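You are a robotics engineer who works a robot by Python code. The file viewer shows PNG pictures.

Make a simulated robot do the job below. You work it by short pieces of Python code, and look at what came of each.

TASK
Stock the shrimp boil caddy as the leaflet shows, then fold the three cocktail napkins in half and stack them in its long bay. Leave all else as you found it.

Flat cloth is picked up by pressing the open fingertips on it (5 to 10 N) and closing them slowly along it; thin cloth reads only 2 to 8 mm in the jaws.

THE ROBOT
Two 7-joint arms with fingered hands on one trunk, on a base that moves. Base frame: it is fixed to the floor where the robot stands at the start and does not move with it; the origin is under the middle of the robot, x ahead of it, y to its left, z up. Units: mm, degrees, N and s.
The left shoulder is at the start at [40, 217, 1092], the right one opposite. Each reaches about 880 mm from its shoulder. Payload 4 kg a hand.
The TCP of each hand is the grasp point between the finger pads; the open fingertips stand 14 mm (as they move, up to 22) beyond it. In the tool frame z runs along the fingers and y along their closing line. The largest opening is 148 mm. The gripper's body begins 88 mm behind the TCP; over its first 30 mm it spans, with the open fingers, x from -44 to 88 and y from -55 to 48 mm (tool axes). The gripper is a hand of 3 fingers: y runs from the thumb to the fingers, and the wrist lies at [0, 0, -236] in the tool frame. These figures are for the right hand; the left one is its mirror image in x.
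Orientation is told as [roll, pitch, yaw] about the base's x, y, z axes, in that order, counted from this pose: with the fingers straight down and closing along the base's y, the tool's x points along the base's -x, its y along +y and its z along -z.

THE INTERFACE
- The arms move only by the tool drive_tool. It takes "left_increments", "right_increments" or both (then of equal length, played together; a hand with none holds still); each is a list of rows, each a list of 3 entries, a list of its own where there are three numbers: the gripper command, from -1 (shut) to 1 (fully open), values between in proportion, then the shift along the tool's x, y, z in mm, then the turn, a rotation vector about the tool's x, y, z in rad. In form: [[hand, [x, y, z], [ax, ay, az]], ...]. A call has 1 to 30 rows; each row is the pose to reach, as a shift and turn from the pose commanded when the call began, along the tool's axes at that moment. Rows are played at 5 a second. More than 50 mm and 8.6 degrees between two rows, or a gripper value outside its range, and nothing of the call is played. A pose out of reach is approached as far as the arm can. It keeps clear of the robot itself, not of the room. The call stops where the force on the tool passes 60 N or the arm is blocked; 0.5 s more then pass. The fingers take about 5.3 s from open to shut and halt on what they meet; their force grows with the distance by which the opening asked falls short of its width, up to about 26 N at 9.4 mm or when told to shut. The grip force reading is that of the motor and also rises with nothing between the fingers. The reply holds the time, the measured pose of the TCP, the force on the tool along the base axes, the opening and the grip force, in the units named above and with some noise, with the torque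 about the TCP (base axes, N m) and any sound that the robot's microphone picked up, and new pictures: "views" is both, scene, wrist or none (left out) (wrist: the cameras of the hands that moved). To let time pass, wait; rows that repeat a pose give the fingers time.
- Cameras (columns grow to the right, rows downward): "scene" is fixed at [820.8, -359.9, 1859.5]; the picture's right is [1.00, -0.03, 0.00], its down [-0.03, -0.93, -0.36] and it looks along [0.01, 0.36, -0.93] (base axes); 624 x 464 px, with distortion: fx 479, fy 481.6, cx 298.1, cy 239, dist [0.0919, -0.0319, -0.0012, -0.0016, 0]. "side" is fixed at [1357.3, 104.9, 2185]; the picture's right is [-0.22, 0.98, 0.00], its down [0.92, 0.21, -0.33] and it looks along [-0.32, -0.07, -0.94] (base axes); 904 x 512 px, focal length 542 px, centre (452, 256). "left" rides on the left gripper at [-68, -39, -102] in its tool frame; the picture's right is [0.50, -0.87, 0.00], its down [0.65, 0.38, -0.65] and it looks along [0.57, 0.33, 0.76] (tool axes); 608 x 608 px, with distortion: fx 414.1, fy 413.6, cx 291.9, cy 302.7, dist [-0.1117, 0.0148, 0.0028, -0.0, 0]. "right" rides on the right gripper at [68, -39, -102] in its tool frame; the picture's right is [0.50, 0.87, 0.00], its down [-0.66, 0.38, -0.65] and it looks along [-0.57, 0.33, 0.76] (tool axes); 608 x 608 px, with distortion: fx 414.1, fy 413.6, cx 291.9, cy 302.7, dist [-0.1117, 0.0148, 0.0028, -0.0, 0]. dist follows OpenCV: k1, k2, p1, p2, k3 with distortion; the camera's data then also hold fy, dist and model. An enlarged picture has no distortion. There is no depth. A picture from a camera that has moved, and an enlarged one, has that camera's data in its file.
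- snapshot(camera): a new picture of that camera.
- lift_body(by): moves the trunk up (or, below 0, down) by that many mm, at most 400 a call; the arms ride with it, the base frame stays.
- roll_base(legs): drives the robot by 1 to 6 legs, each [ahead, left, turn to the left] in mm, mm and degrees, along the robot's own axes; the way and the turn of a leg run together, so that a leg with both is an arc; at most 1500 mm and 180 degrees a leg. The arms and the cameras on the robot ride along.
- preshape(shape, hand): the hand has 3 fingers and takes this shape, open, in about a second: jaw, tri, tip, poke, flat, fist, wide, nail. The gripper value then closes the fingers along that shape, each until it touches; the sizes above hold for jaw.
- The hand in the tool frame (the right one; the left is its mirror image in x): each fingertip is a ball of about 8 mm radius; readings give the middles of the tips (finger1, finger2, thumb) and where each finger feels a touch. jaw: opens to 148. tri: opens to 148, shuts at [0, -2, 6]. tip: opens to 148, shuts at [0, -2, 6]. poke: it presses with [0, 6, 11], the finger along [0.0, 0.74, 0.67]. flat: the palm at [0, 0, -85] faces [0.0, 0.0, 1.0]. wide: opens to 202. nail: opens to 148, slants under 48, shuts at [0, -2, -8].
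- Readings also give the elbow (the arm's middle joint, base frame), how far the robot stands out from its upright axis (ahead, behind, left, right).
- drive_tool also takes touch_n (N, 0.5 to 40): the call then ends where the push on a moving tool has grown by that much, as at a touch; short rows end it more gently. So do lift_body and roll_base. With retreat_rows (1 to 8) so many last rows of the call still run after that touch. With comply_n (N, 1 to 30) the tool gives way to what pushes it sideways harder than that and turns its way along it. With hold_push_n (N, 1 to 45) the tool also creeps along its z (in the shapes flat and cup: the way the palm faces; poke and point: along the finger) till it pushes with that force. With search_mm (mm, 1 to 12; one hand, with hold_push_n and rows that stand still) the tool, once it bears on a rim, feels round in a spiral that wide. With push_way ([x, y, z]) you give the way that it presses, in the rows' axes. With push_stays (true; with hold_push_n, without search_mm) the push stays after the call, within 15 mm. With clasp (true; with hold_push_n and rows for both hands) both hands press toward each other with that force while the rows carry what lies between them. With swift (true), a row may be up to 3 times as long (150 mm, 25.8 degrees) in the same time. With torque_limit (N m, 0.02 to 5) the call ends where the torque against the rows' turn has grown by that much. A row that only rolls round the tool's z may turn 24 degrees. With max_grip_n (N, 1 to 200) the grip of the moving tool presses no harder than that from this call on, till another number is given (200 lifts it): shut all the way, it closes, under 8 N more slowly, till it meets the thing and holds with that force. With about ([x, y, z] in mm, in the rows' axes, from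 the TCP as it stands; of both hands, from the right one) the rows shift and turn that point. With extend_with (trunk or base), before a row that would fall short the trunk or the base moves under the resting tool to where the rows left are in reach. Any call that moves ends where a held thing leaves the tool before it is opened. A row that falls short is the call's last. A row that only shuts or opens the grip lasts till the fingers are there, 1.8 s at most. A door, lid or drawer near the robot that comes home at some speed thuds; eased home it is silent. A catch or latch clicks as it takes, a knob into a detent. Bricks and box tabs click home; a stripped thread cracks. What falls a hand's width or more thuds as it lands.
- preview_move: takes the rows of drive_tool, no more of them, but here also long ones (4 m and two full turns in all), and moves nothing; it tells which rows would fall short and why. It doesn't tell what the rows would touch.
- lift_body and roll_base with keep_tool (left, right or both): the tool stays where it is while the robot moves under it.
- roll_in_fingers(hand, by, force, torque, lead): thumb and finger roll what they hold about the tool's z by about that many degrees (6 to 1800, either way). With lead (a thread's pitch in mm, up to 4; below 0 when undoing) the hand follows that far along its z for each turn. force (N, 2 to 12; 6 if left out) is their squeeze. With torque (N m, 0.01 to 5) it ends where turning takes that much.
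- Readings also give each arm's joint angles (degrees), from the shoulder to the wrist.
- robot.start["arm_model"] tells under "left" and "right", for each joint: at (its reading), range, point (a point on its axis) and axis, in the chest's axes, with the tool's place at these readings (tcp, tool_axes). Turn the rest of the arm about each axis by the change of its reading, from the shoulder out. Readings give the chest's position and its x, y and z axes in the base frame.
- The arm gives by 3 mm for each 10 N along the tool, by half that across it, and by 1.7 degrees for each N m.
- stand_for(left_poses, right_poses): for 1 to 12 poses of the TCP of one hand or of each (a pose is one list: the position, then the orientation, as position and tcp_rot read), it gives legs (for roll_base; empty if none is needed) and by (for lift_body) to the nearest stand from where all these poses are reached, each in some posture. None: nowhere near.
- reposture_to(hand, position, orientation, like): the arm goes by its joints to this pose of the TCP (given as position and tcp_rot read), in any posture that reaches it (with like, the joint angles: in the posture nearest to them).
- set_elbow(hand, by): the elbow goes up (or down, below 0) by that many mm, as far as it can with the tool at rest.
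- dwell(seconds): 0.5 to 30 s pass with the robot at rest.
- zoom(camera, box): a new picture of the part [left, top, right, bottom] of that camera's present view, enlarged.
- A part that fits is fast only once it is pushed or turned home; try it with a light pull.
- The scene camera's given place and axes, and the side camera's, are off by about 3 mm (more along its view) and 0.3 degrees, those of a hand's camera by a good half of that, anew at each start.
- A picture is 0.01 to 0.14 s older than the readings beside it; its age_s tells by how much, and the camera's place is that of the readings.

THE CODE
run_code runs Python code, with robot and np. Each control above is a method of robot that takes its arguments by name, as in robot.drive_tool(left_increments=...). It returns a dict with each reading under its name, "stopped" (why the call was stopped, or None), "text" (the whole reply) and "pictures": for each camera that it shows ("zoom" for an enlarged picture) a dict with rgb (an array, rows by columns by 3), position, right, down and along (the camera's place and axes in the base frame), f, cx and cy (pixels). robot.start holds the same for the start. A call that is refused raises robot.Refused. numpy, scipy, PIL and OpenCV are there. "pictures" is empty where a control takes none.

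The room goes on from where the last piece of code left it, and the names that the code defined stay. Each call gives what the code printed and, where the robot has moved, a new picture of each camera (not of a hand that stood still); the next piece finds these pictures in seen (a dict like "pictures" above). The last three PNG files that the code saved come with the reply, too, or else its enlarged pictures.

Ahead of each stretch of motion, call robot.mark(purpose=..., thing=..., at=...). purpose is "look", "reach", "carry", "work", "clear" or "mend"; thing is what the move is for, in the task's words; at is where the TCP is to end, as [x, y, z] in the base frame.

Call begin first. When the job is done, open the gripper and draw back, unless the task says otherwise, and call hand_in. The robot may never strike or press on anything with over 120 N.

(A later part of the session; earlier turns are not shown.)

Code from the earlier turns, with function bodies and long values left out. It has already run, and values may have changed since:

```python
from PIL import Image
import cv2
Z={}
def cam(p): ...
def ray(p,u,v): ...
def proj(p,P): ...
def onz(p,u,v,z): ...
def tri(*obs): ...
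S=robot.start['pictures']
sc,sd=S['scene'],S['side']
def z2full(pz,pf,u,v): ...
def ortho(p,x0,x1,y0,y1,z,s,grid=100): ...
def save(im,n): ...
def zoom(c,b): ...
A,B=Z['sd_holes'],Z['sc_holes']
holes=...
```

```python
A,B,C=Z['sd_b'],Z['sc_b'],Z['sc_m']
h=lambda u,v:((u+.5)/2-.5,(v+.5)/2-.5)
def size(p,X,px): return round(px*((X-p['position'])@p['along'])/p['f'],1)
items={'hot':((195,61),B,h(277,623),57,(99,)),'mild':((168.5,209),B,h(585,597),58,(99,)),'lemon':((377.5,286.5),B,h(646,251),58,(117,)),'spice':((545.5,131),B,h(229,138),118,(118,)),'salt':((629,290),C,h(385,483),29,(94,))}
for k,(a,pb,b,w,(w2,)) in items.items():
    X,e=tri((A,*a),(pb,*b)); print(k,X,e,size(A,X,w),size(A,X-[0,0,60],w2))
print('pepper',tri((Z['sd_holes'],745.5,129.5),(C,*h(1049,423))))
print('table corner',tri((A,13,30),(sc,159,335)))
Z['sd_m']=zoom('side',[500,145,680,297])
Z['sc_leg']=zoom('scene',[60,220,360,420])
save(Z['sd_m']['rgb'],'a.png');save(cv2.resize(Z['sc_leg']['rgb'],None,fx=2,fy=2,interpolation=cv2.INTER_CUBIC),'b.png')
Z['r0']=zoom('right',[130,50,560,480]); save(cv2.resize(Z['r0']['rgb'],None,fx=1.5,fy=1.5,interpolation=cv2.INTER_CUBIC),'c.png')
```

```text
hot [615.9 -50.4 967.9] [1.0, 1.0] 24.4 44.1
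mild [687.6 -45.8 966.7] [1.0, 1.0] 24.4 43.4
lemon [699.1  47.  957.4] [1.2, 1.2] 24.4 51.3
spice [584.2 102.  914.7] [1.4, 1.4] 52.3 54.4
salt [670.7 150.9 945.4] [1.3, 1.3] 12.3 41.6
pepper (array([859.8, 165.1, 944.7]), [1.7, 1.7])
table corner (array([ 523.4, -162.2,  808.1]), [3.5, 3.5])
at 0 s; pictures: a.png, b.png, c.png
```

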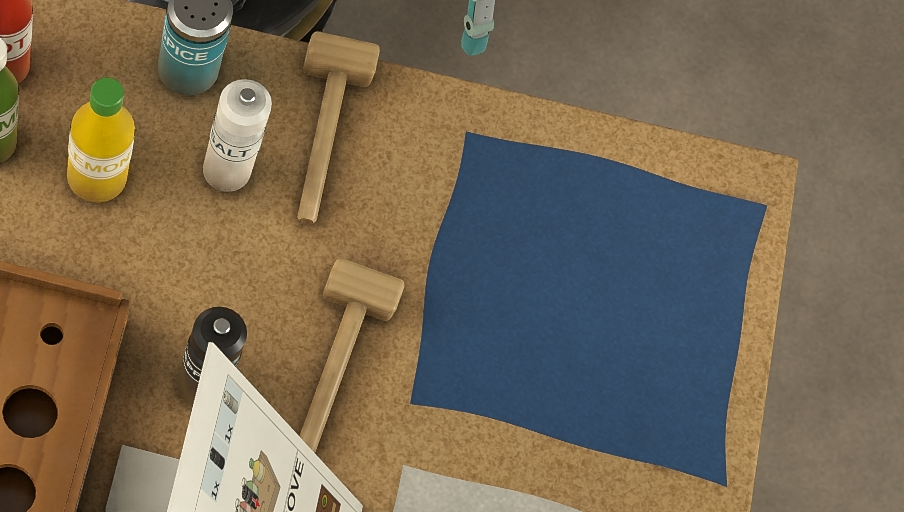

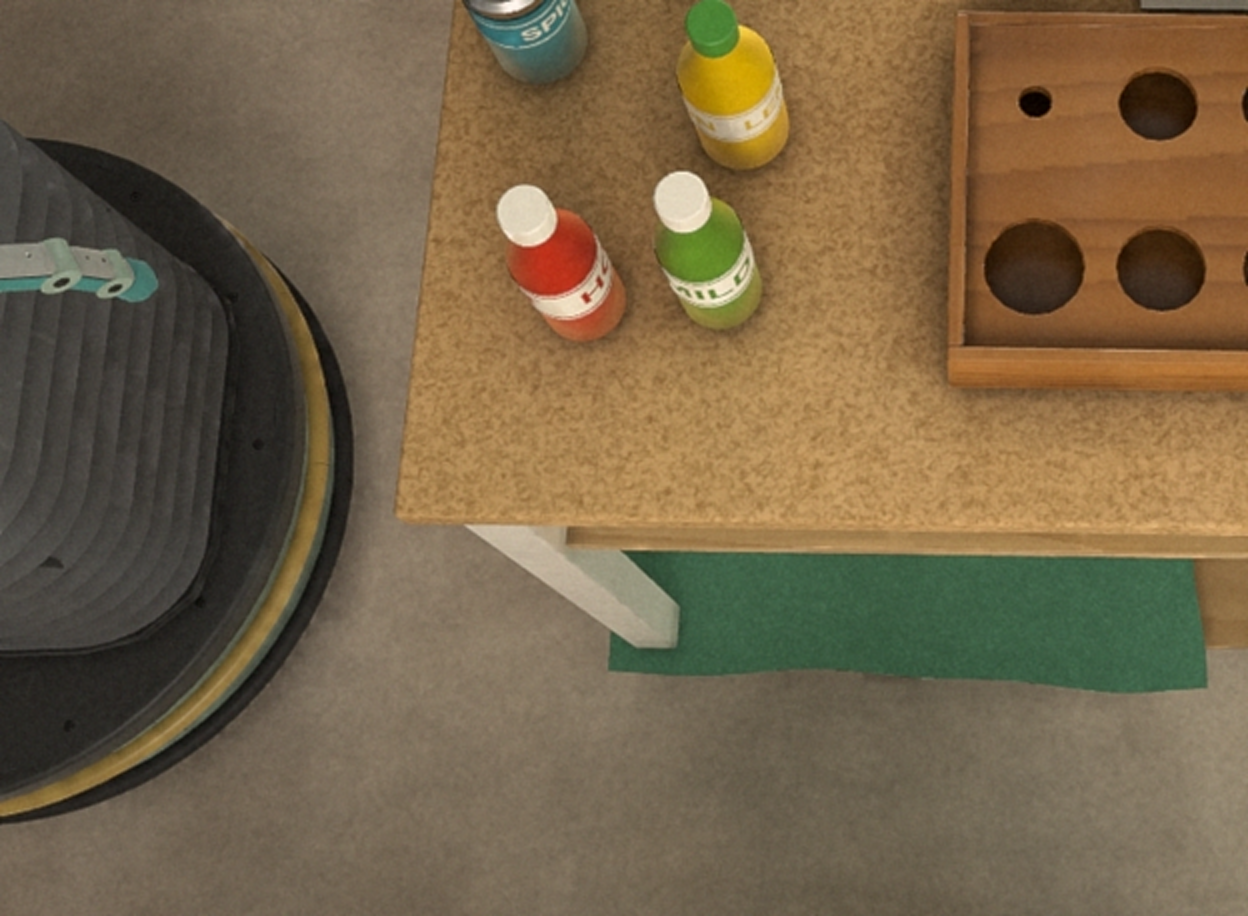

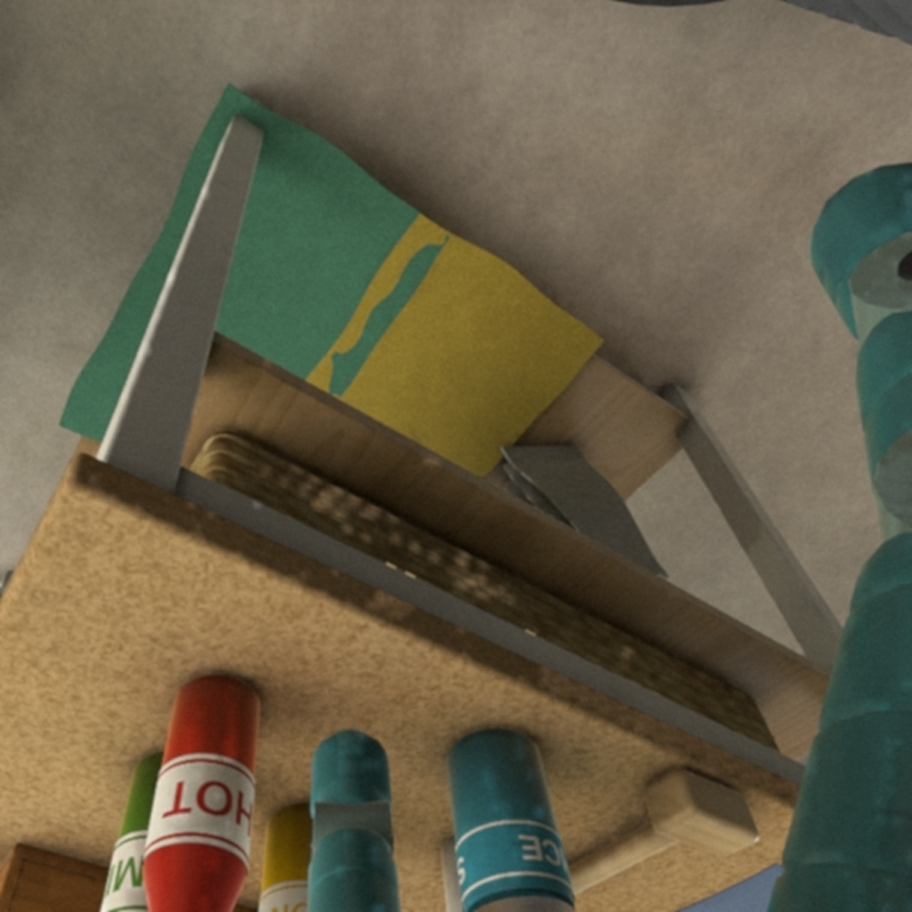

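```python
g=lambda u,v:((u+.5)/1.5-.5,(v+.5)/1.5-.5)
L,R=Z['sc_leg'],Z['r0']
print('green corner',tri((L,*h(609,669)),(R,*g(229,84))))
print('green corner2',tri((L,*h(1207,687)),(R,*g(61,425))))
print('leg foot',tri((L,*h(638,646)),(R,*g(236,117))))
print('table corner',tri((L,*h(398,517)),(R,*g(76,465)),(A,13,30)))
print('shelf corner', tri((L,*h(568,545)),(R,*g(190,400))))
M=Z['sd_m']
print('blue c1',tri((M,466,132),(C,*h(222,188))),tri((M,466,132),(C,*h(222,188)),(S['left'],154,105)))
print('blue c2',tri((M,411,403),(C,*h(959,197))))
print('gray c1',tri((M,402,466),(C,*h(1112,186))))
print('m1 head top center',tri((M,343,54),(C,*h(86,450))))
print('m2 head top center',tri((M,366,285),(C,*h(715,298))))
print('m1 tip top',tri((M,307,217),(C,*h(550,468))))
for z in (835,):
    print('m1 head',[onz(C,*h(*q),830) for q in [(42,373),(133,373),(130,532),(32,530)]])
    print('m2 head',[onz(C,*h(*q),830) for q in [(686,218),(770,228),(753,378),(658,362)]])
print('m1 handle',[onz(C,*h(*q),816) for q in [(140,443),(140,495),(553,452),(553,502)]])
print('m2 handle',[onz(C,*h(*q),816) for q in [(768,298),(760,349),(1168,355),(1163,403)]])
# base radius
for z in (30,60,100,200): print(z,np.linalg.norm(onz(L,*h(353,450),z)[:2]-[3,-1]), onz(L,*h(228,400),z+150))
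```

```text
green corner (array([ 511. , -164.5,  112.2]), [1.0, 1.0])
green corner2 (array([1011. , -192.2,  106.7]), [1.4, 1.4])
leg foot (array([ 535.1, -145.7,  113.2]), [0.0, 0.0])
table corner (array([ 515.3, -159.5,  794.4]), [3.6, 3.2, 4.2])
shelf corner (array([ 572.5, -126.1,  609.5]), [18.6, 18.6])
blue c1 (array([591.2, 339.5, 812.5]), [1.5, 1.5]) (array([592.5, 337.8, 814.2]), [2.6, 0.6, 2.0])
blue c2 (array([838.4, 329.1, 812. ]), [2.4, 2.4])
gray c1 (array([890.7, 330.5, 812.6]), [1.3, 1.3])
m1 head top center (array([557.7, 225.1, 839.9]), [1.8, 1.8])
m2 head top center (array([757.9, 275.7, 838.3]), [2.0, 2.0])
m1 tip top (array([703.9, 221.5, 826.2]), [1.7, 1.7])
m1 head [array([540.9, 258.2, 830. ]), array([570.3, 257.3, 830. ]), array([572.3, 199.2, 830. ]), array([541.1, 200.9, 830. ])]
m2 head [array([749.5, 310.1, 830. ]), array([777.2, 305.4, 830. ]), array([771., 249., 830.]), array([740.2, 255.9, 830. ])]
m1 handle [array([570.5, 239.4, 816. ]), array([571.5, 220.2, 816. ]), array([705. , 231.8, 816. ]), array([705.1, 213.4, 816. ])]
m2 handle [array([775.6, 287.4, 816. ]), array([772.7, 268.1, 816. ]), array([906.8, 261.6, 816. ]), array([904.2, 243.6, 816. ])]
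30 258.5177861331677 [194.5  59.7 180. ]
60 266.49154995125156 [205.7  52.2 210. ]
100 277.4957213981048 [220.6  42.2 250. ]
200 306.57980156995086 [257.9  17.2 350. ]
at 0 s; pictures: none, as the robot has not moved
```

```python
from scipy.spatial.transform import Rotation as Rot, Slerp
from scipy.optimize import least_squares
AM=robot.start['arm_model']
R0=np.diag([-1.,1,-1])
def rpy2R(r): return Rot.from_euler('xyz',r,degrees=True).as_matrix()@R0
def R2rpy(R): return Rot.from_matrix(R@R0.T).as_euler('xyz',degrees=True)
def Rz(a): return Rot.from_euler('z',a,degrees=True).as_matrix()
def Rax(ax,a): ax=np.array(ax,float); return Rot.from_rotvec(ax/np.linalg.norm(ax)*np.radians(a)).as_matrix()
def rod(a,t):
    K=np.array([[0,-a[2],a[1]],[a[2],0,-a[0]],[-a[1],a[0],0]]); return np.eye(3)+np.sin(t)*K+(1-np.cos(t))*K@K
MOD={}
for hd in ('left','right'):
    m=AM[hd]; ax=np.array(m['axis']); ax/=np.linalg.norm(ax,axis=1)[:,None]
    U,_,Vt=np.linalg.svd(np.array(m['tool_axes']).T)
    MOD[hd]=dict(at=np.array(m['at']),rng=np.array(m['range']),pt=np.array(m['point']),ax=ax,tcp=np.array(m['tcp']),R=U@Vt)
def fk(hd,q):
    m=MOD[hd]; R=np.eye(3); t=np.zeros(3); pts=[]
    for i in range(7):
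        pts.append(R@m['pt'][i]+t)
        Ri=rod(m['ax'][i],np.radians(q[i]-m['at'][i])); ti=m['pt'][i]-Ri@m['pt'][i]
        t=R@ti+t; R=R@Ri
    return R@m['tcp']+t,R@m['R'],np.array(pts)
def ik(hd,stand,P,R,q0,w=0.02,qref=None):
    # stand: x,y,heading,chest z
    Rc=Rz(stand[2]); c=np.array([stand[0],stand[1],stand[3]])+Rc@[2,1,0]
    Pl=Rc.T@(np.array(P,float)-c); Rl=Rc.T@R; m=MOD[hd]
    qr=np.array(q0 if qref is None else qref,float)
    def f(q):
        p,r,_=fk(hd,q)
        return np.concatenate([p-Pl,300*Rot.from_matrix(r@Rl.T).as_rotvec(),w*(q-qr)])
    lo,hi=m['rng'][:,0]+3,m['rng'][:,1]-3
    s=least_squares(f,np.clip(q0,lo+.1,hi-.1),bounds=(lo,hi))
    p,r,pts=fk(hd,s.x)
    return s.x,np.linalg.norm(s.fun[:6]),(Rc@pts.T).T+c
qR=np.array(robot.start['right_joint angles']); qL=np.array(robot.start['left_joint angles'])
print('yellow corner',onz(R,*g(602,342),110),onz(R,*g(420,213),110),onz(R,*g(330,140),110))
for stand in [(222,130,35,1200),(222,110,45,1200),(222,80,55,1200)]:
  print(stand)
  for yaw in (0,45,90):
    q=qR
    for nm,P in [('spice',(584,102,905)),('spiceH',(1051,-58,965)),('hot',(616,-50,965)),('hotH',(986,-56,1020)),('pep',(860,165,930)),('saltH',(990,36,980))]:
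        q,e,pts=ik('right',stand,P,rpy2R([0,0,yaw]),qR)
        print(' ',yaw,nm,q.round(0),round(e,1),pts[3].round(0))
```

```text
yellow corner [537.9 375.5 110. ] [520.6  81.8 110. ] [505.1 -46.8 110. ]
(222, 130, 35, 1200)
  0 spice [  67.   56.  -79.  141. -140.  117.  169.] 25.6 [ 715. -140. 1120.]
  0 spiceH [  90.   42.  -89.   11. -124.  106.   60.] 23.3 [ 742.  -43. 1201.]
  0 hot [  89.   94.  -89.  141. -122.  109.  136.] 33.4 [ 588. -325. 1201.]
  0 hotH [  99.   58.  -96.   48. -127.  116.   76.] 0.0 [ 722. -144. 1232.]
  0 pep [  84.   49.  -87.   84. -128.  107.  126.] 0.0 [ 737.  -86. 1175.]
  0 saltH [  92.   49.  -92.   46. -125.  111.   86.] 0.0 [ 738.  -84. 1210.]
  45 spice [  90.   56. -107.  141. -129.   95.  137.] 25.6 [ 728. -129. 1193.]
  45 spiceH [  89.   42.  -87.   11. -126.  106.   15.] 23.3 [ 742.  -43. 1201.]
  45 hot [  87.   94.  -88.  141. -121.  109.   91.] 33.4 [ 588. -325. 1202.]
  45 hotH [ 101.   58. -100.   48. -123.  114.   32.] 0.0 [ 721. -144. 1237.]
  45 pep [  87.   49.  -92.   84. -124.  103.   83.] 0.0 [ 738.  -85. 1188.]
  45 saltH [  94.   49.  -96.   46. -121.  109.   42.] 0.0 [ 738.  -84. 1215.]
  90 spice [  97.   54. -116.  141. -126.   88.   96.] 25.6 [ 730. -121. 1218.]
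  90 spiceH [  90.   42.  -91.   11. -122.  105.  -30.] 23.3 [ 742.  -44. 1201.]
  90 hot [  85.   94.  -86.  141. -121.  109.   47.] 33.4 [ 588. -325. 1203.]
  90 hotH [ 102.   58. -103.   48. -120.  113.  -13.] 0.1 [ 721. -143. 1241.]
  90 pep [  90.   49.  -97.   84. -120.  100.   39.] 0.0 [ 738.  -84. 1198.]
  90 saltH [  95.   49.  -99.   46. -119.  108.   -3.] 0.1 [ 738.  -84. 1219.]
(222, 110, 45, 1200)
  0 spice [  57.   64.  -68.  141. -140.  119.  169.] 45.4 [ 739. -124. 1109.]
  0 spiceH [  90.   53.  -89.   11. -126.  109.   58.] 4.3 [ 767.  -41. 1201.]
  0 hot [  79.  108.  -82.  141. -117.  104.  136.] 51.8 [ 597. -326. 1220.]
  0 hotH [ 100.   74.  -94.   60. -132.  120.   80.] 0.0 [ 733. -170. 1222.]
  0 pep [  82.   62.  -85.   92. -128.  107.  131.] 0.0 [ 758.  -95. 1177.]
  0 saltH [  92.   65.  -91.   59. -126.  112.   92.] 0.0 [ 754. -114. 1208.]
  45 spice [ 101.   62. -123.  141. -123.   85.  143.] 45.4 [ 757.  -98. 1225.]
  45 spiceH [  90.   54.  -91.   11. -124.  109.   13.] 4.3 [ 767.  -41. 1201.]
  45 hot [  74.  108.  -79.  141. -115.  101.   92.] 51.8 [ 597. -325. 1229.]
  45 hotH [ 103.   74.  -98.   60. -129.  118.   36.] 0.0 [ 733. -170. 1227.]
  45 pep [  86.   62.  -91.   92. -124.  103.   88.] 0.0 [ 759.  -95. 1188.]
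  45 saltH [  95.   65.  -95.   59. -123.  110.   48.] 0.0 [ 754. -114. 1213.]
  90 spice [ 109.   59. -133.  141. -121.   78.  102.] 45.4 [ 757.  -86. 1250.]
  90 spiceH [  90.   54.  -92.   11. -123.  109.  -32.] 4.3 [ 767.  -41. 1201.]
  90 hot [  69.  108.  -76.  141. -114.   99.   47.] 51.8 [ 597. -324. 1238.]
  90 hotH [ 106.   74. -102.   60. -127.  117.   -9.] 0.0 [ 732. -170. 1231.]
  90 pep [  90.   62.  -96.   92. -121.  101.   44.] 0.0 [ 759.  -94. 1197.]
  90 saltH [  97.   65.  -99.   59. -121.  108.    4.] 0.0 [ 754. -114. 1218.]
(222, 80, 55, 1200)
  0 spice [  40.   68.  -50.  141. -141.  122.  169.] 58.9 [ 758. -109. 1095.]
  0 spiceH [  90.   74.  -90.   35. -125.  109.   70.] 0.1 [ 775. -104. 1201.]
  0 hot [  72.  120.  -82.  141. -111.   95.  137.] 66.4 [ 608. -324. 1252.]
  0 hotH [  95.   88.  -84.   68. -138.  125.   81.] 0.0 [ 743. -186. 1208.]
  0 pep [  81.   73.  -85.   97. -126.  105.  136.] 0.0 [ 776. -101. 1183.]
  0 saltH [  91.   79.  -89.   67. -128.  113.   96.] 0.0 [ 767. -132. 1204.]
  45 spice [ 112.   67. -137.  141. -120.   79.  149.] 58.9 [ 780.  -70. 1243.]
  45 spiceH [  91.   74.  -93.   35. -123.  109.   26.] 0.1 [ 775. -104. 1203.]
  45 hot [  68.  120.  -80.  141. -109.   92.   93.] 66.4 [ 609. -322. 1264.]
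  45 hotH [  96.   88.  -85.   68. -138.  125.   36.] 0.0 [ 743. -186. 1208.]
  45 pep [  85.   73.  -90.   97. -124.  103.   91.] 0.0 [ 776. -101. 1189.]
  45 saltH [  94.   79.  -92.   67. -127.  112.   52.] 0.0 [ 767. -132. 1207.]
  90 spice [ 117.   64. -144.  141. -119.   74.  106.] 58.8 [ 779.  -61. 1260.]
  90 spiceH [  93.   74.  -96.   35. -121.  108.  -19.] 0.1 [ 775. -104. 1204.]
  90 hot [  64.  120.  -78.  141. -108.   89.   49.] 66.4 [ 609. -319. 1275.]
  90 hotH [  97.   88.  -87.   68. -138.  125.   -9.] 0.0 [ 743. -186. 1208.]
  90 pep [  88.   73.  -94.   97. -123.  101.   47.] 0.0 [ 776. -100. 1195.]
  90 saltH [  96.   78.  -96.   67. -125.  111.    7.] 0.0 [ 767. -132. 1210.]
at 0 s; pictures: none, as the robot has not moved
```

```python
Z['h1']=zoom('side',[500,20,750,162]); save(Z['h1']['rgb'],'a.png')
Z['h2']=zoom('scene',[50,0,260,160]); save(cv2.resize(Z['h2']['rgb'],None,fx=2,fy=2,interpolation=cv2.INTER_CUBIC),'b.png')
st=robot.start
def tips(r,hd):
    return np.array(r[hd+'_position'])+np.array(r[hd+'_fingertips'])@rpy2R(r[hd+'_tcp_rot']).T
im=Z['h1']['rgb'].copy()
P=np.array(st['left_position'])
for u,v in proj(Z['h1'],tips(st,'left')): cv2.circle(im,(int(round(u)),int(round(v))),12,(255,0,0),1)
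for zz,rr in [(88,44),(136,44),(180,44),(236,44)]:
    c=proj(Z['h1'],[P+[rr*np.cos(a),rr*np.sin(a),zz] for a in np.linspace(0,2*np.pi,40)])
    cv2.polylines(im,[np.int32(c.round())],True,(255,255,0),1)
save(im,'c.png')
```

```text
at 0 s; pictures: a.png, b.png, c.png
```

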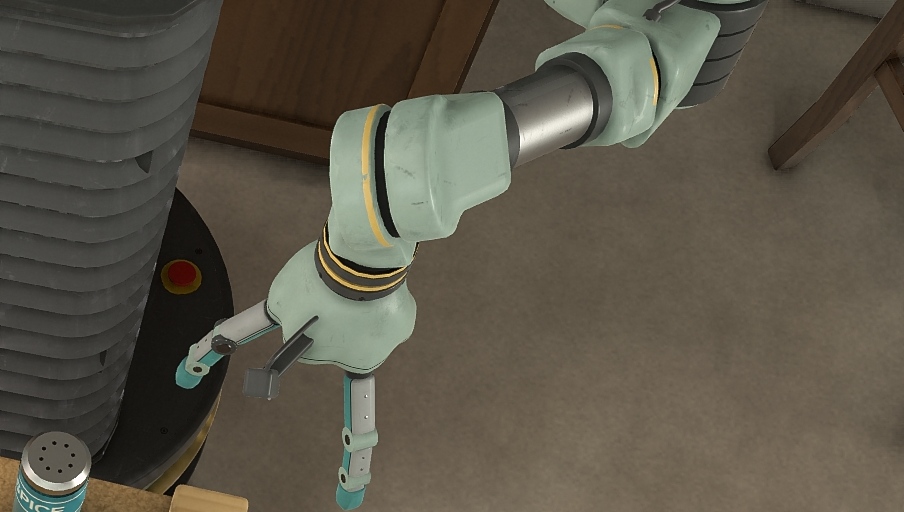

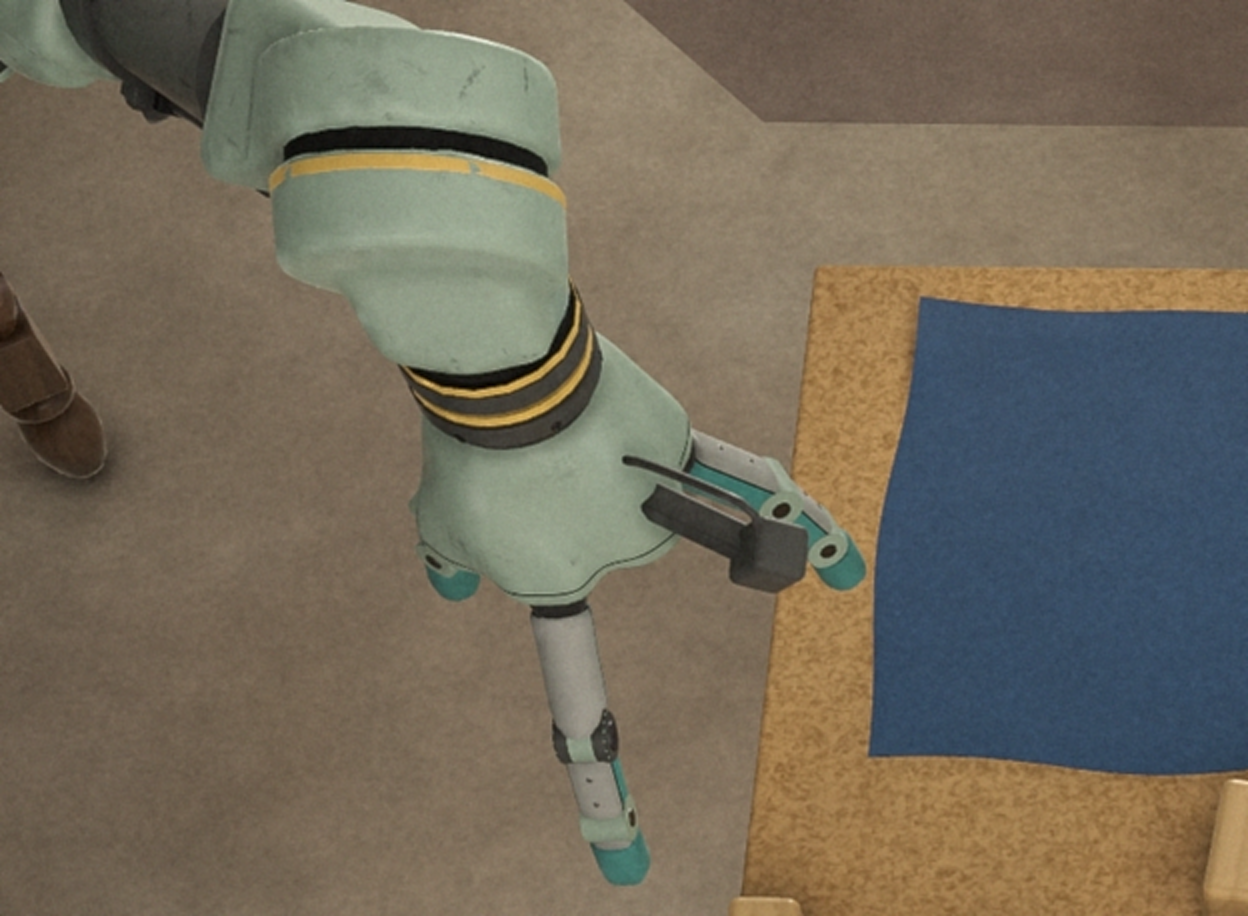

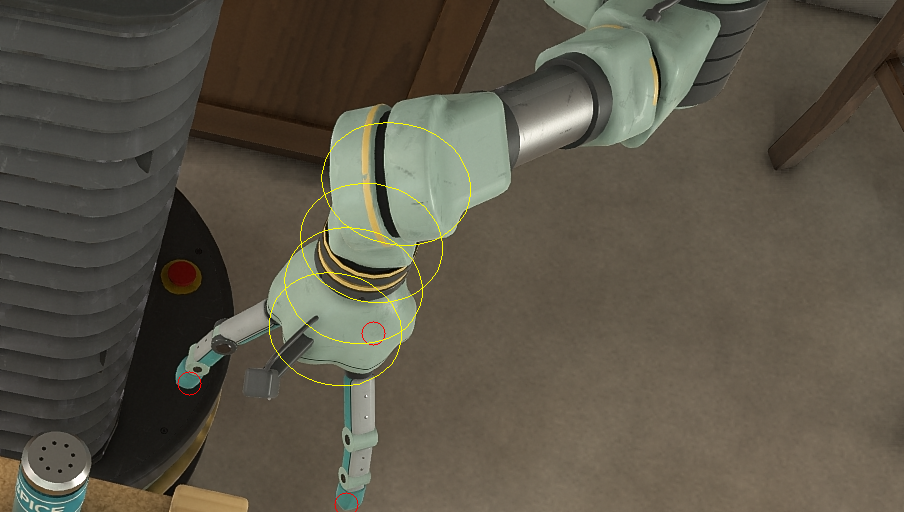

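```python
def crop_at(camname,base,P,half=22,out=300,rad=8):
    u,v=proj(base,P)[0]
    Hh,Ww=base['rgb'].shape[:2]
    bw,bh=Ww/7,Hh/7
    l=min(max(u-bw/2,0),Ww-bw); t=min(max(v-bh/2,0),Hh-bh)
    p=zoom(camname,[int(l),int(t),int(l+bw),int(t+bh)])
    u,v=proj(p,P)[0]; d=(np.array(P)-p['position'])@p['along']; s=out/(2*half*p['f']/d)
    Mx=np.array([[s,0,out/2-s*u],[0,s,out/2-s*v]])
    im=cv2.warpAffine(p['rgb'],Mx,(out,out),flags=cv2.INTER_CUBIC)
    q=dict(p); q['rgb']=im; q['f']=p['f']*s; q['cx']=s*p['cx']+Mx[0,2]; q['cy']=s*p['cy']+Mx[1,2]
    return q
TC=[];row=[]
for camname,base in (('side',sd),('scene',sc)):
    row=[]
    for hd in ('left','right'):
        for i,P in enumerate(tips(st,hd)):
            q=crop_at(camname,base,P,half=25,out=250); TC.append((camname,hd,i,P,q))
            im=q['rgb'].copy(); cv2.circle(im,(125,125),40,(255,0,0),1); cv2.putText(im,f'{len(TC)-1} {hd}{i}',(3,14),0,.5,(255,255,0),1); row.append(im)
    save(np.vstack([np.hstack(row[:3]),np.hstack(row[3:])]),camname+'_t.png')
```

```text
at 0 s; pictures: side_t.png, scene_t.png
```

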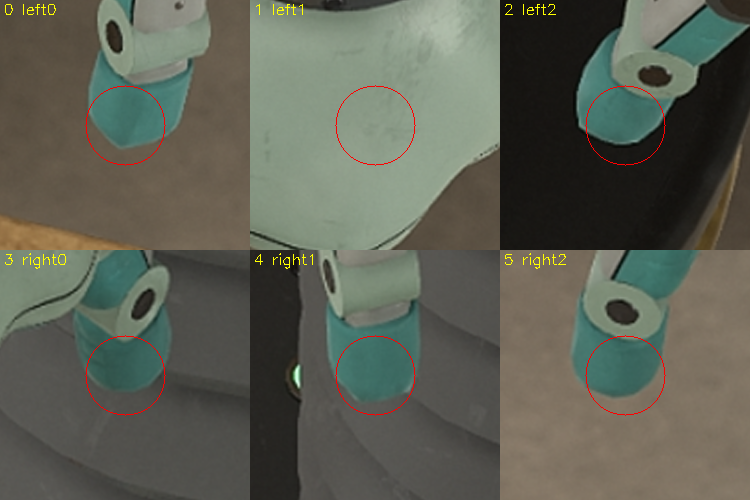

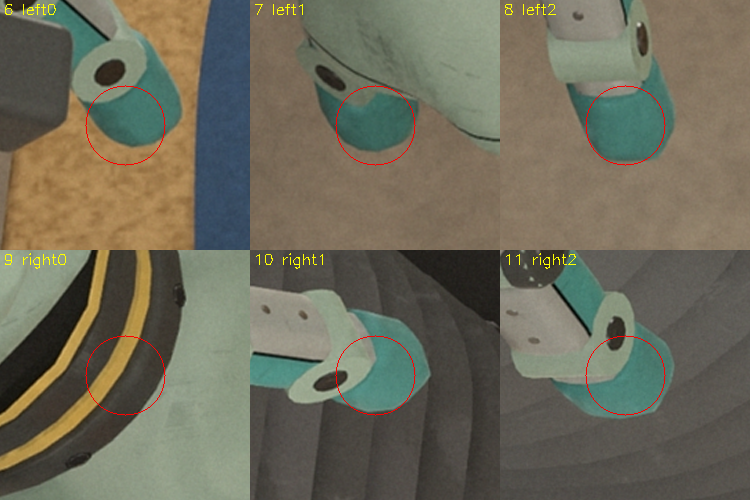

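```python
from scipy.interpolate import PchipInterpolator
ST={'r':dict(robot.start)}; GR={'left':1.0,'right':1.0}
def upd(r,show=True,hands=('left','right')):
    ST['r'].update({k:v for k,v in r.items() if k!='pictures'}); ST['last']=r
    if show:
        s=ST['r']; print('t',s['clock'],'stopped:',r.get('stopped'),'base',s['robot x, y, heading'],'chest z',s['chest position'][2])
        for hd in hands:
            print(' ',hd,s[hd+'_position'],s[hd+'_tcp_rot'],'F',s[hd+'_force'],'w',s[hd+'_grip_width'],s[hd+'_gripper_force'],'q',np.round(s[hd+'_joint angles']).astype(int).tolist())
        for k in r:
            if 'sound' in k or 'touch' in k: print('  ',k,r[k])
    return r
def pose(hd): s=ST['r']; return np.array(s[hd+'_position'],float),rpy2R(s[hd+'_tcp_rot'])
def w2g(w): return float(np.clip(w/74.-1,-1,1))
def plan(hd,wps,n=None,step=42,astep=7.5,ease=True):
    """wps: (P,R or None,width or None); returns world poses per row"""
    P0,Rs=pose(hd); Ps=[P0];RR=[Rs];G=[GR[hd]]
    for w in wps:
        Ps.append(np.array(w[0],float)); RR.append(RR[-1] if len(w)<2 or w[1] is None else w[1]); G.append(G[-1] if len(w)<3 or w[2] is None else w2g(w[2]))
    d=[max(np.linalg.norm(Ps[i+1]-Ps[i])/step,np.degrees(Rot.from_matrix(RR[i].T@RR[i+1]).magnitude())/astep,0.05) for i in range(len(wps))]
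    s=np.concatenate([[0],np.cumsum(d)]); f=PchipInterpolator(s,np.array(Ps)); sl=Slerp(s,Rot.from_matrix(np.array(RR)))
    def make(n):
        t=np.arange(1,n+1)/n
        if ease:
            a=min(0.45,2.0/n); v=1/(1-a)
            t=np.where(t<a,v*t*t/(2*a),np.where(t>1-a,1-v*(1-t)**2/(2*a),v*(t-a/2)))
        u=np.clip(t*s[-1],0,s[-1])
        idx=np.clip(np.searchsorted(s,u,side='left'),1,len(s)-1)
        return [(f(x),sl(x).as_matrix(),G[i]) for x,i in zip(u,idx)]
    def ok(o):
        pp,rr=P0,Rs
        for p,r,_ in o:
            if np.linalg.norm(p-pp)>min(49,step*1.15) or np.degrees(Rot.from_matrix(rr.T@r).magnitude())>8.4: return False
            pp,rr=p,r
        return True
    n=n or max(1,int(np.ceil(s[-1]))+(1 if ease else 0))
    while not ok(make(n)): n+=1
    return make(n)
def torows(hd,ps):
    P0,Rs=pose(hd)
    return [[float(g),(Rs.T@(p-P0)).round(2).tolist(),Rot.from_matrix(Rs.T@r).as_rotvec().round(5).tolist()] for p,r,g in ps]
def run(d,show=True,**kw):
    n=max(len(v) for v in d.values()); a={}
    for hd,ps in d.items():
        ps=list(ps)+[ps[-1]]*(n-len(ps)); a[hd+'_increments']=torows(hd,ps)
    r=robot.drive_tool(**a,**kw)
    for hd,ps in d.items(): GR[hd]=ps[-1][2]
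    return upd(r,show,tuple(d))
def go(hd,wps,n=None,step=42,hold=0,ease=True,**kw):
    ps=plan(hd,wps,n,step,ease=ease); ps+= [ps[-1]]*hold
    return run({hd:ps},**kw)
def prev(hd,wps):
    print(robot.preview_move(**{hd+'_increments':torows(hd,plan(hd,wps))})['text'])
def leg(frm,to):
    th=np.radians(to[2]-frm[2]); d=Rz(-frm[2])[:2,:2]@(np.array(to[:2],float)-frm[:2])
    if abs(th)>1e-4: d=np.linalg.solve(np.array([[np.sin(th),-(1-np.cos(th))],[1-np.cos(th),np.sin(th)]])/th,d)
    return [round(float(d[0]),1),round(float(d[1]),1),round(float(np.degrees(th)),1)]
def base(): return np.array(ST['r']['robot x, y, heading'],float)
Sb=(205,-75,42,1200)
for yaw in (20,50,80):
    for nm,P in [('hot',(616,-50,965)),('hotH',(986,-56,1030)),('hotH',(986,-56,973)),('mild',(688,-46,965)),('lemon',(699,47,955)),('spice',(584,102,905))]:
        q,e,pts=ik('right',Sb,P,rpy2R([0,0,yaw]),qR); print(yaw,nm,q.round(0),round(e,1),pts[3].round(0))
robot.mark(purpose='reach',thing='hot sauce bottle',at=[616,-50,965])
upd(robot.lift_body(by=110))
print(leg(base(),Sb))
r=upd(robot.roll_base(legs=[leg(base(),Sb)])); print(r['text'])
```

```text
20 hot [  83.   61.  -81.  140. -129.  116.  152.] 0.0 [ 731. -304. 1180.]
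20 hotH [  98.   43.  -96.   35. -125.  116.   65.] 0.1 [ 741. -187. 1240.]
20 hotH [  91.   44.  -92.   38. -124.  110.   70.] 0.1 [ 743. -194. 1207.]
20 mild [  85.   64.  -84.  126. -128.  113.  137.] 0.0 [ 726. -323. 1189.]
20 lemon [  85.   49.  -85.  113. -130.  113.  138.] 0.0 [ 743. -229. 1181.]
20 spice [  77.   34.  -85.  120. -138.  114.  160.] 0.0 [ 729. -137. 1131.]
50 hot [  87.   61.  -86.  140. -127.  112.  124.] 0.0 [ 731. -304. 1192.]
50 hotH [  99.   43.  -98.   35. -123.  116.   36.] 0.1 [ 740. -187. 1242.]
50 hotH [  92.   44.  -95.   38. -122.  109.   41.] 0.1 [ 743. -194. 1210.]
50 mild [  89.   64.  -89.  126. -126.  110.  108.] 0.0 [ 726. -323. 1198.]
50 lemon [  88.   50.  -90.  113. -126.  109.  110.] 0.0 [ 743. -229. 1193.]
50 spice [  81.   34.  -90.  120. -134.  108.  133.] 0.0 [ 732. -135. 1150.]
80 hot [  90.   62.  -91.  140. -125.  109.   95.] 0.0 [ 731. -305. 1202.]
80 hotH [  99.   43. -100.   35. -121.  115.    6.] 0.1 [ 740. -187. 1244.]
80 hotH [  93.   44.  -97.   38. -120.  108.   11.] 0.1 [ 743. -194. 1212.]
80 mild [  92.   64.  -93.  126. -124.  108.   79.] 0.0 [ 726. -323. 1206.]
80 lemon [  91.   49.  -94.  113. -124.  106.   82.] 0.0 [ 743. -229. 1205.]
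80 spice [  84.   34.  -95.  120. -130.  103.  106.] 0.0 [ 733. -133. 1167.]
t 2.0 stopped: None base [3.1, -0.8, -0.1] chest z 1199.9
  left [542.7, 265.5, 1093.8] [-0.1, 0.1, 0.1] F [0.5, 0.0, -0.1] w 147.9 0.1 q [104, 42, -89, 86, -125, 127, -90]
  right [364.1, -119.2, 1069.2] [0.0, 0.1, -0.1] F [0.4, -0.9, -0.2] w 147.9 0.0 q [98, 33, -77, 127, -118, 124, 142]
[165.7, -144.7, 42.1]
t 5.1 stopped: None base [199.4, -73.6, 41.4] chest z 1199.9
  left [433.4, 480.5, 1094.7] [-0.1, 0.1, 41.3] F [0.4, -0.2, 0.5] w 147.9 0.0 q [104, 42, -89, 86, -125, 127, -90]
  right [552.5, 73.7, 1070.0] [0.0, 0.1, 41.2] F [0.6, -0.7, -0.5] w 147.9 0.1 q [98, 33, -76, 127, -118, 124, 142]
clock: 5.1
left_position: [433.4, 480.5, 1094.7]
left_tcp_rot: [-0.1, 0.1, 41.3]
left_force: [0.4, -0.2, 0.5]
left_wrist_torque: [0.02, 0.07, 0.0]
left_grip_width: 147.9
left_gripper_force: 0.0
left_shape: jaw
left_fingertips: [[-70.8, 41.0, 7.2], [71.0, 41.1, 5.6], [0.4, -81.6, 6.0]]
left_joint angles: [104.2, 41.5, -88.6, 85.5, -125.0, 126.6, -89.7]
left_elbow: [157.0, 465.0, 1273.0]
right_position: [552.5, 73.7, 1070.0]
right_tcp_rot: [0.0, 0.1, 41.2]
right_force: [0.6, -0.7, -0.5]
right_wrist_torque: [0.11, 0.1, -0.02]
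right_grip_width: 147.9
right_gripper_force: 0.1
right_shape: jaw
right_fingertips: [[71.2, 40.8, 6.1], [-70.9, 40.9, 5.6], [-0.2, -82.1, 5.9]]
right_joint angles: [97.9, 33.4, -76.5, 127.0, -117.5, 124.4, 142.3]
right_elbow: [728.0, -137.0, 1252.0]
trunk travel left (down, up): [-371.0, 134.0]
robot x, y, heading: [199.4, -73.6, 41.4]
stands out: [640.0, 280.0, 510.0, 460.0]
chest position: [204.2, -72.4, 1199.9]
chest axes: [[0.7521, 0.659, -0.0045], [-0.659, 0.7521, -0.0005], [0.0031, 0.0033, 1.0]]
at 5 s; pictures: scene, right, left, side
```

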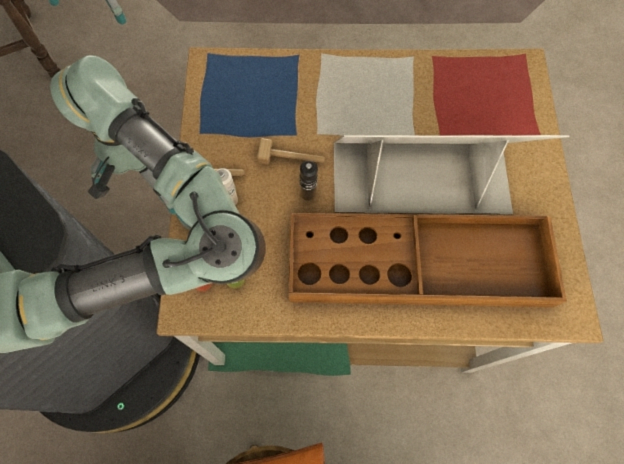

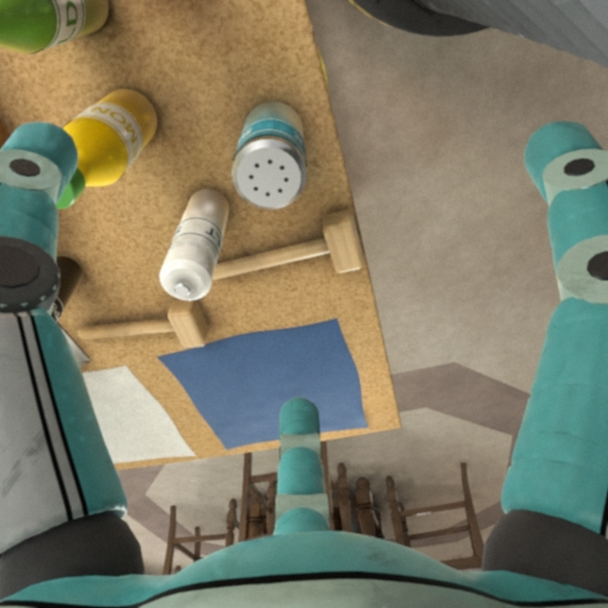

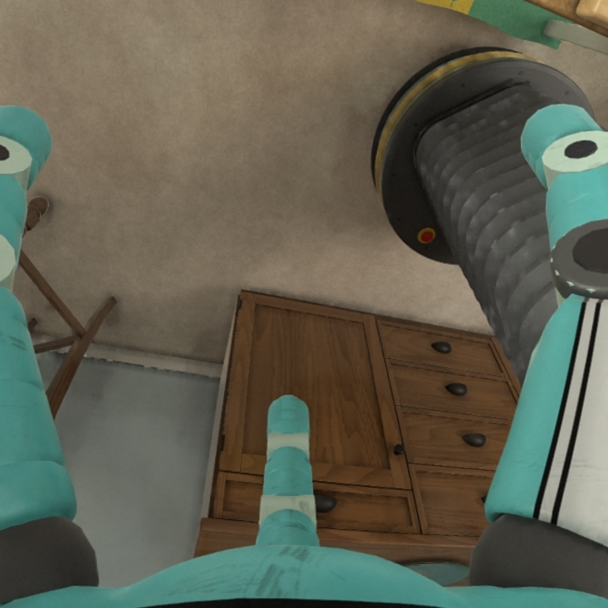

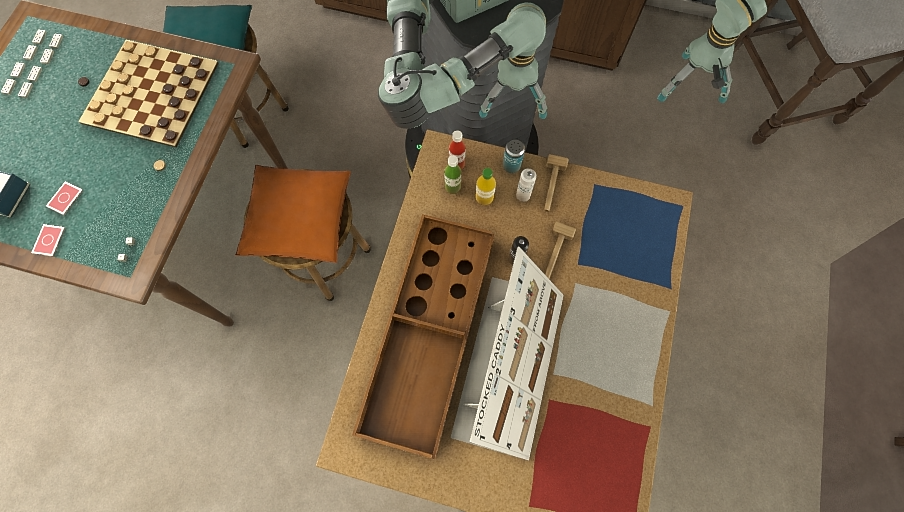

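```python
PIC={'sc0':dict(sc,cam='scene'),'sd0':dict(sd,cam='side'),'r0':dict(S['right'],cam='right'),'l0':dict(S['left'],cam='left')}
def keep(name,camname):
    p=robot.snapshot(camera=camname)['pictures'][camname]; PIC[name]=dict(p,cam=camname); return PIC[name]
def keepz(name,camname,box):
    PIC[name]=dict(zoom(camname,box),cam=camname); return PIC[name]
keep('r1','right'); keepz('r1z','right',[60,90,420,450])
Ry50=rpy2R([0,0,50])
robot.mark(purpose='reach',thing='hot sauce bottle',at=[618,-50,965])
r=go('right',[((618,-50,1015),Ry50,56)],n=14)
print(r['text'])
keep('r2','right')
save(PIC['r1z']['rgb'],'a.png')
```

```text
t 9.1 stopped: None base [199.4, -73.6, 41.4] chest z 1199.9
  right [617.7, -51.1, 1015.5] [0.1, 0.0, 49.9] F [0.2, -0.1, -0.2] w 56.1 0.0 q [94, 61, -81, 139, -120, 119, 120]
clock: 9.1
left_position: [434.1, 480.1, 1094.9]
left_tcp_rot: [0.0, 0.1, 41.3]
left_force: [0.1, -0.3, 0.5]
left_wrist_torque: [0.05, 0.01, 0.01]
left_grip_width: 147.9
left_gripper_force: 0.0
left_shape: jaw
left_fingertips: [[-70.8, 41.0, 7.2], [71.0, 41.1, 5.6], [0.4, -81.6, 6.0]]
left_joint angles: [104.2, 41.4, -88.7, 85.3, -125.0, 126.6, -89.8]
left_elbow: [157.0, 465.0, 1273.0]
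right_position: [617.7, -51.1, 1015.5]
right_tcp_rot: [0.1, 0.0, 49.9]
right_force: [0.2, -0.1, -0.2]
right_wrist_torque: [-0.01, 0.03, -0.01]
right_grip_width: 56.1
right_gripper_force: 0.0
right_shape: jaw
right_fingertips: [[30.7, 18.1, 5.8], [-30.8, 17.6, 6.2], [0.4, -35.9, 6.2]]
right_joint angles: [93.5, 60.8, -81.3, 139.1, -120.3, 118.6, 120.2]
right_elbow: [727.0, -307.0, 1218.0]
right joints allow a turn about the tool's z of: [80.0, -300.0]
trunk travel left (down, up): [-371.0, 134.0]
robot x, y, heading: [199.4, -73.6, 41.4]
stands out: [640.0, 280.0, 500.0, 590.0]
chest position: [204.5, -73.2, 1199.9]
chest axes: [[0.7521, 0.659, -0.0042], [-0.6591, 0.7521, 0.0002], [0.0033, 0.0026, 1.0]]
at 9 s; pictures: scene, right, side, a.png
```

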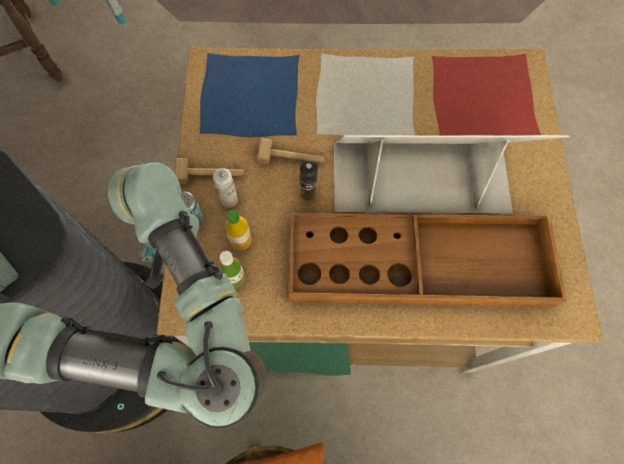

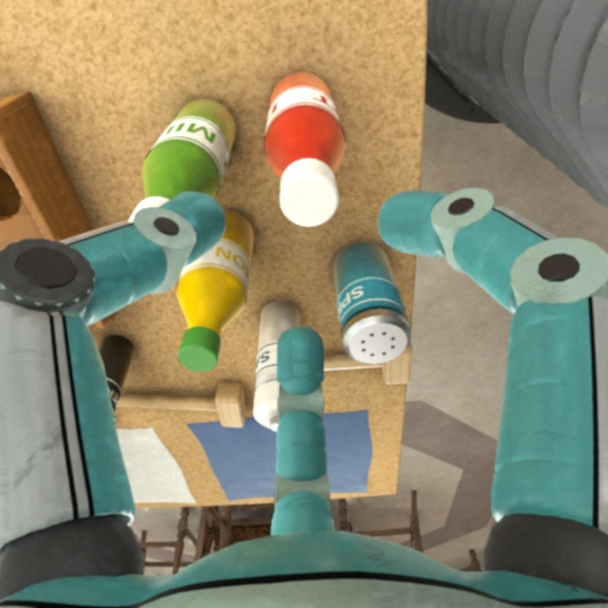

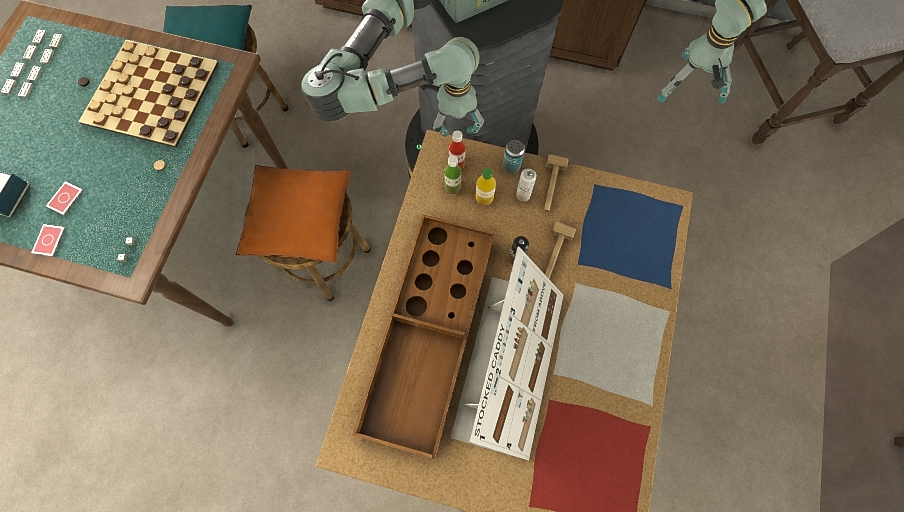

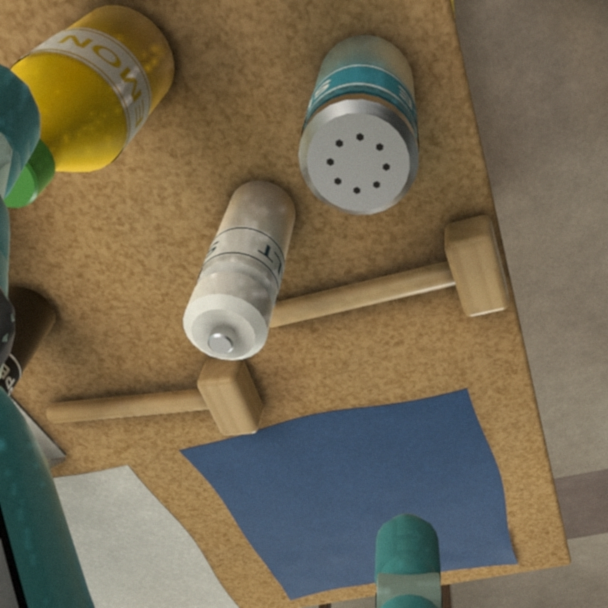

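```python
keepz('r2z','right',[130,60,430,360]); keepz('r2y','right',[120,240,420,540])
save(cv2.resize(PIC['r2z']['rgb'],None,fx=2,fy=2,interpolation=cv2.INTER_CUBIC),'a.png'); save(cv2.resize(PIC['r2y']['rgb'],None,fx=2,fy=2,interpolation=cv2.INTER_CUBIC),'b.png')
keepz('sc_n','scene',[185,35,425,155]); save(cv2.resize(PIC['sc_n']['rgb'],None,fx=2,fy=2,interpolation=cv2.INTER_CUBIC),'c.png')
for k in Z: PIC[k]=dict(Z[k],cam={'sd':'side','sc':'scene','r0':'right','h1':'side','h2':'scene'}[k[:2]]) if k!='r0' else PIC[k]
```

```text
at 9 s; pictures: a.png, b.png, c.png
```

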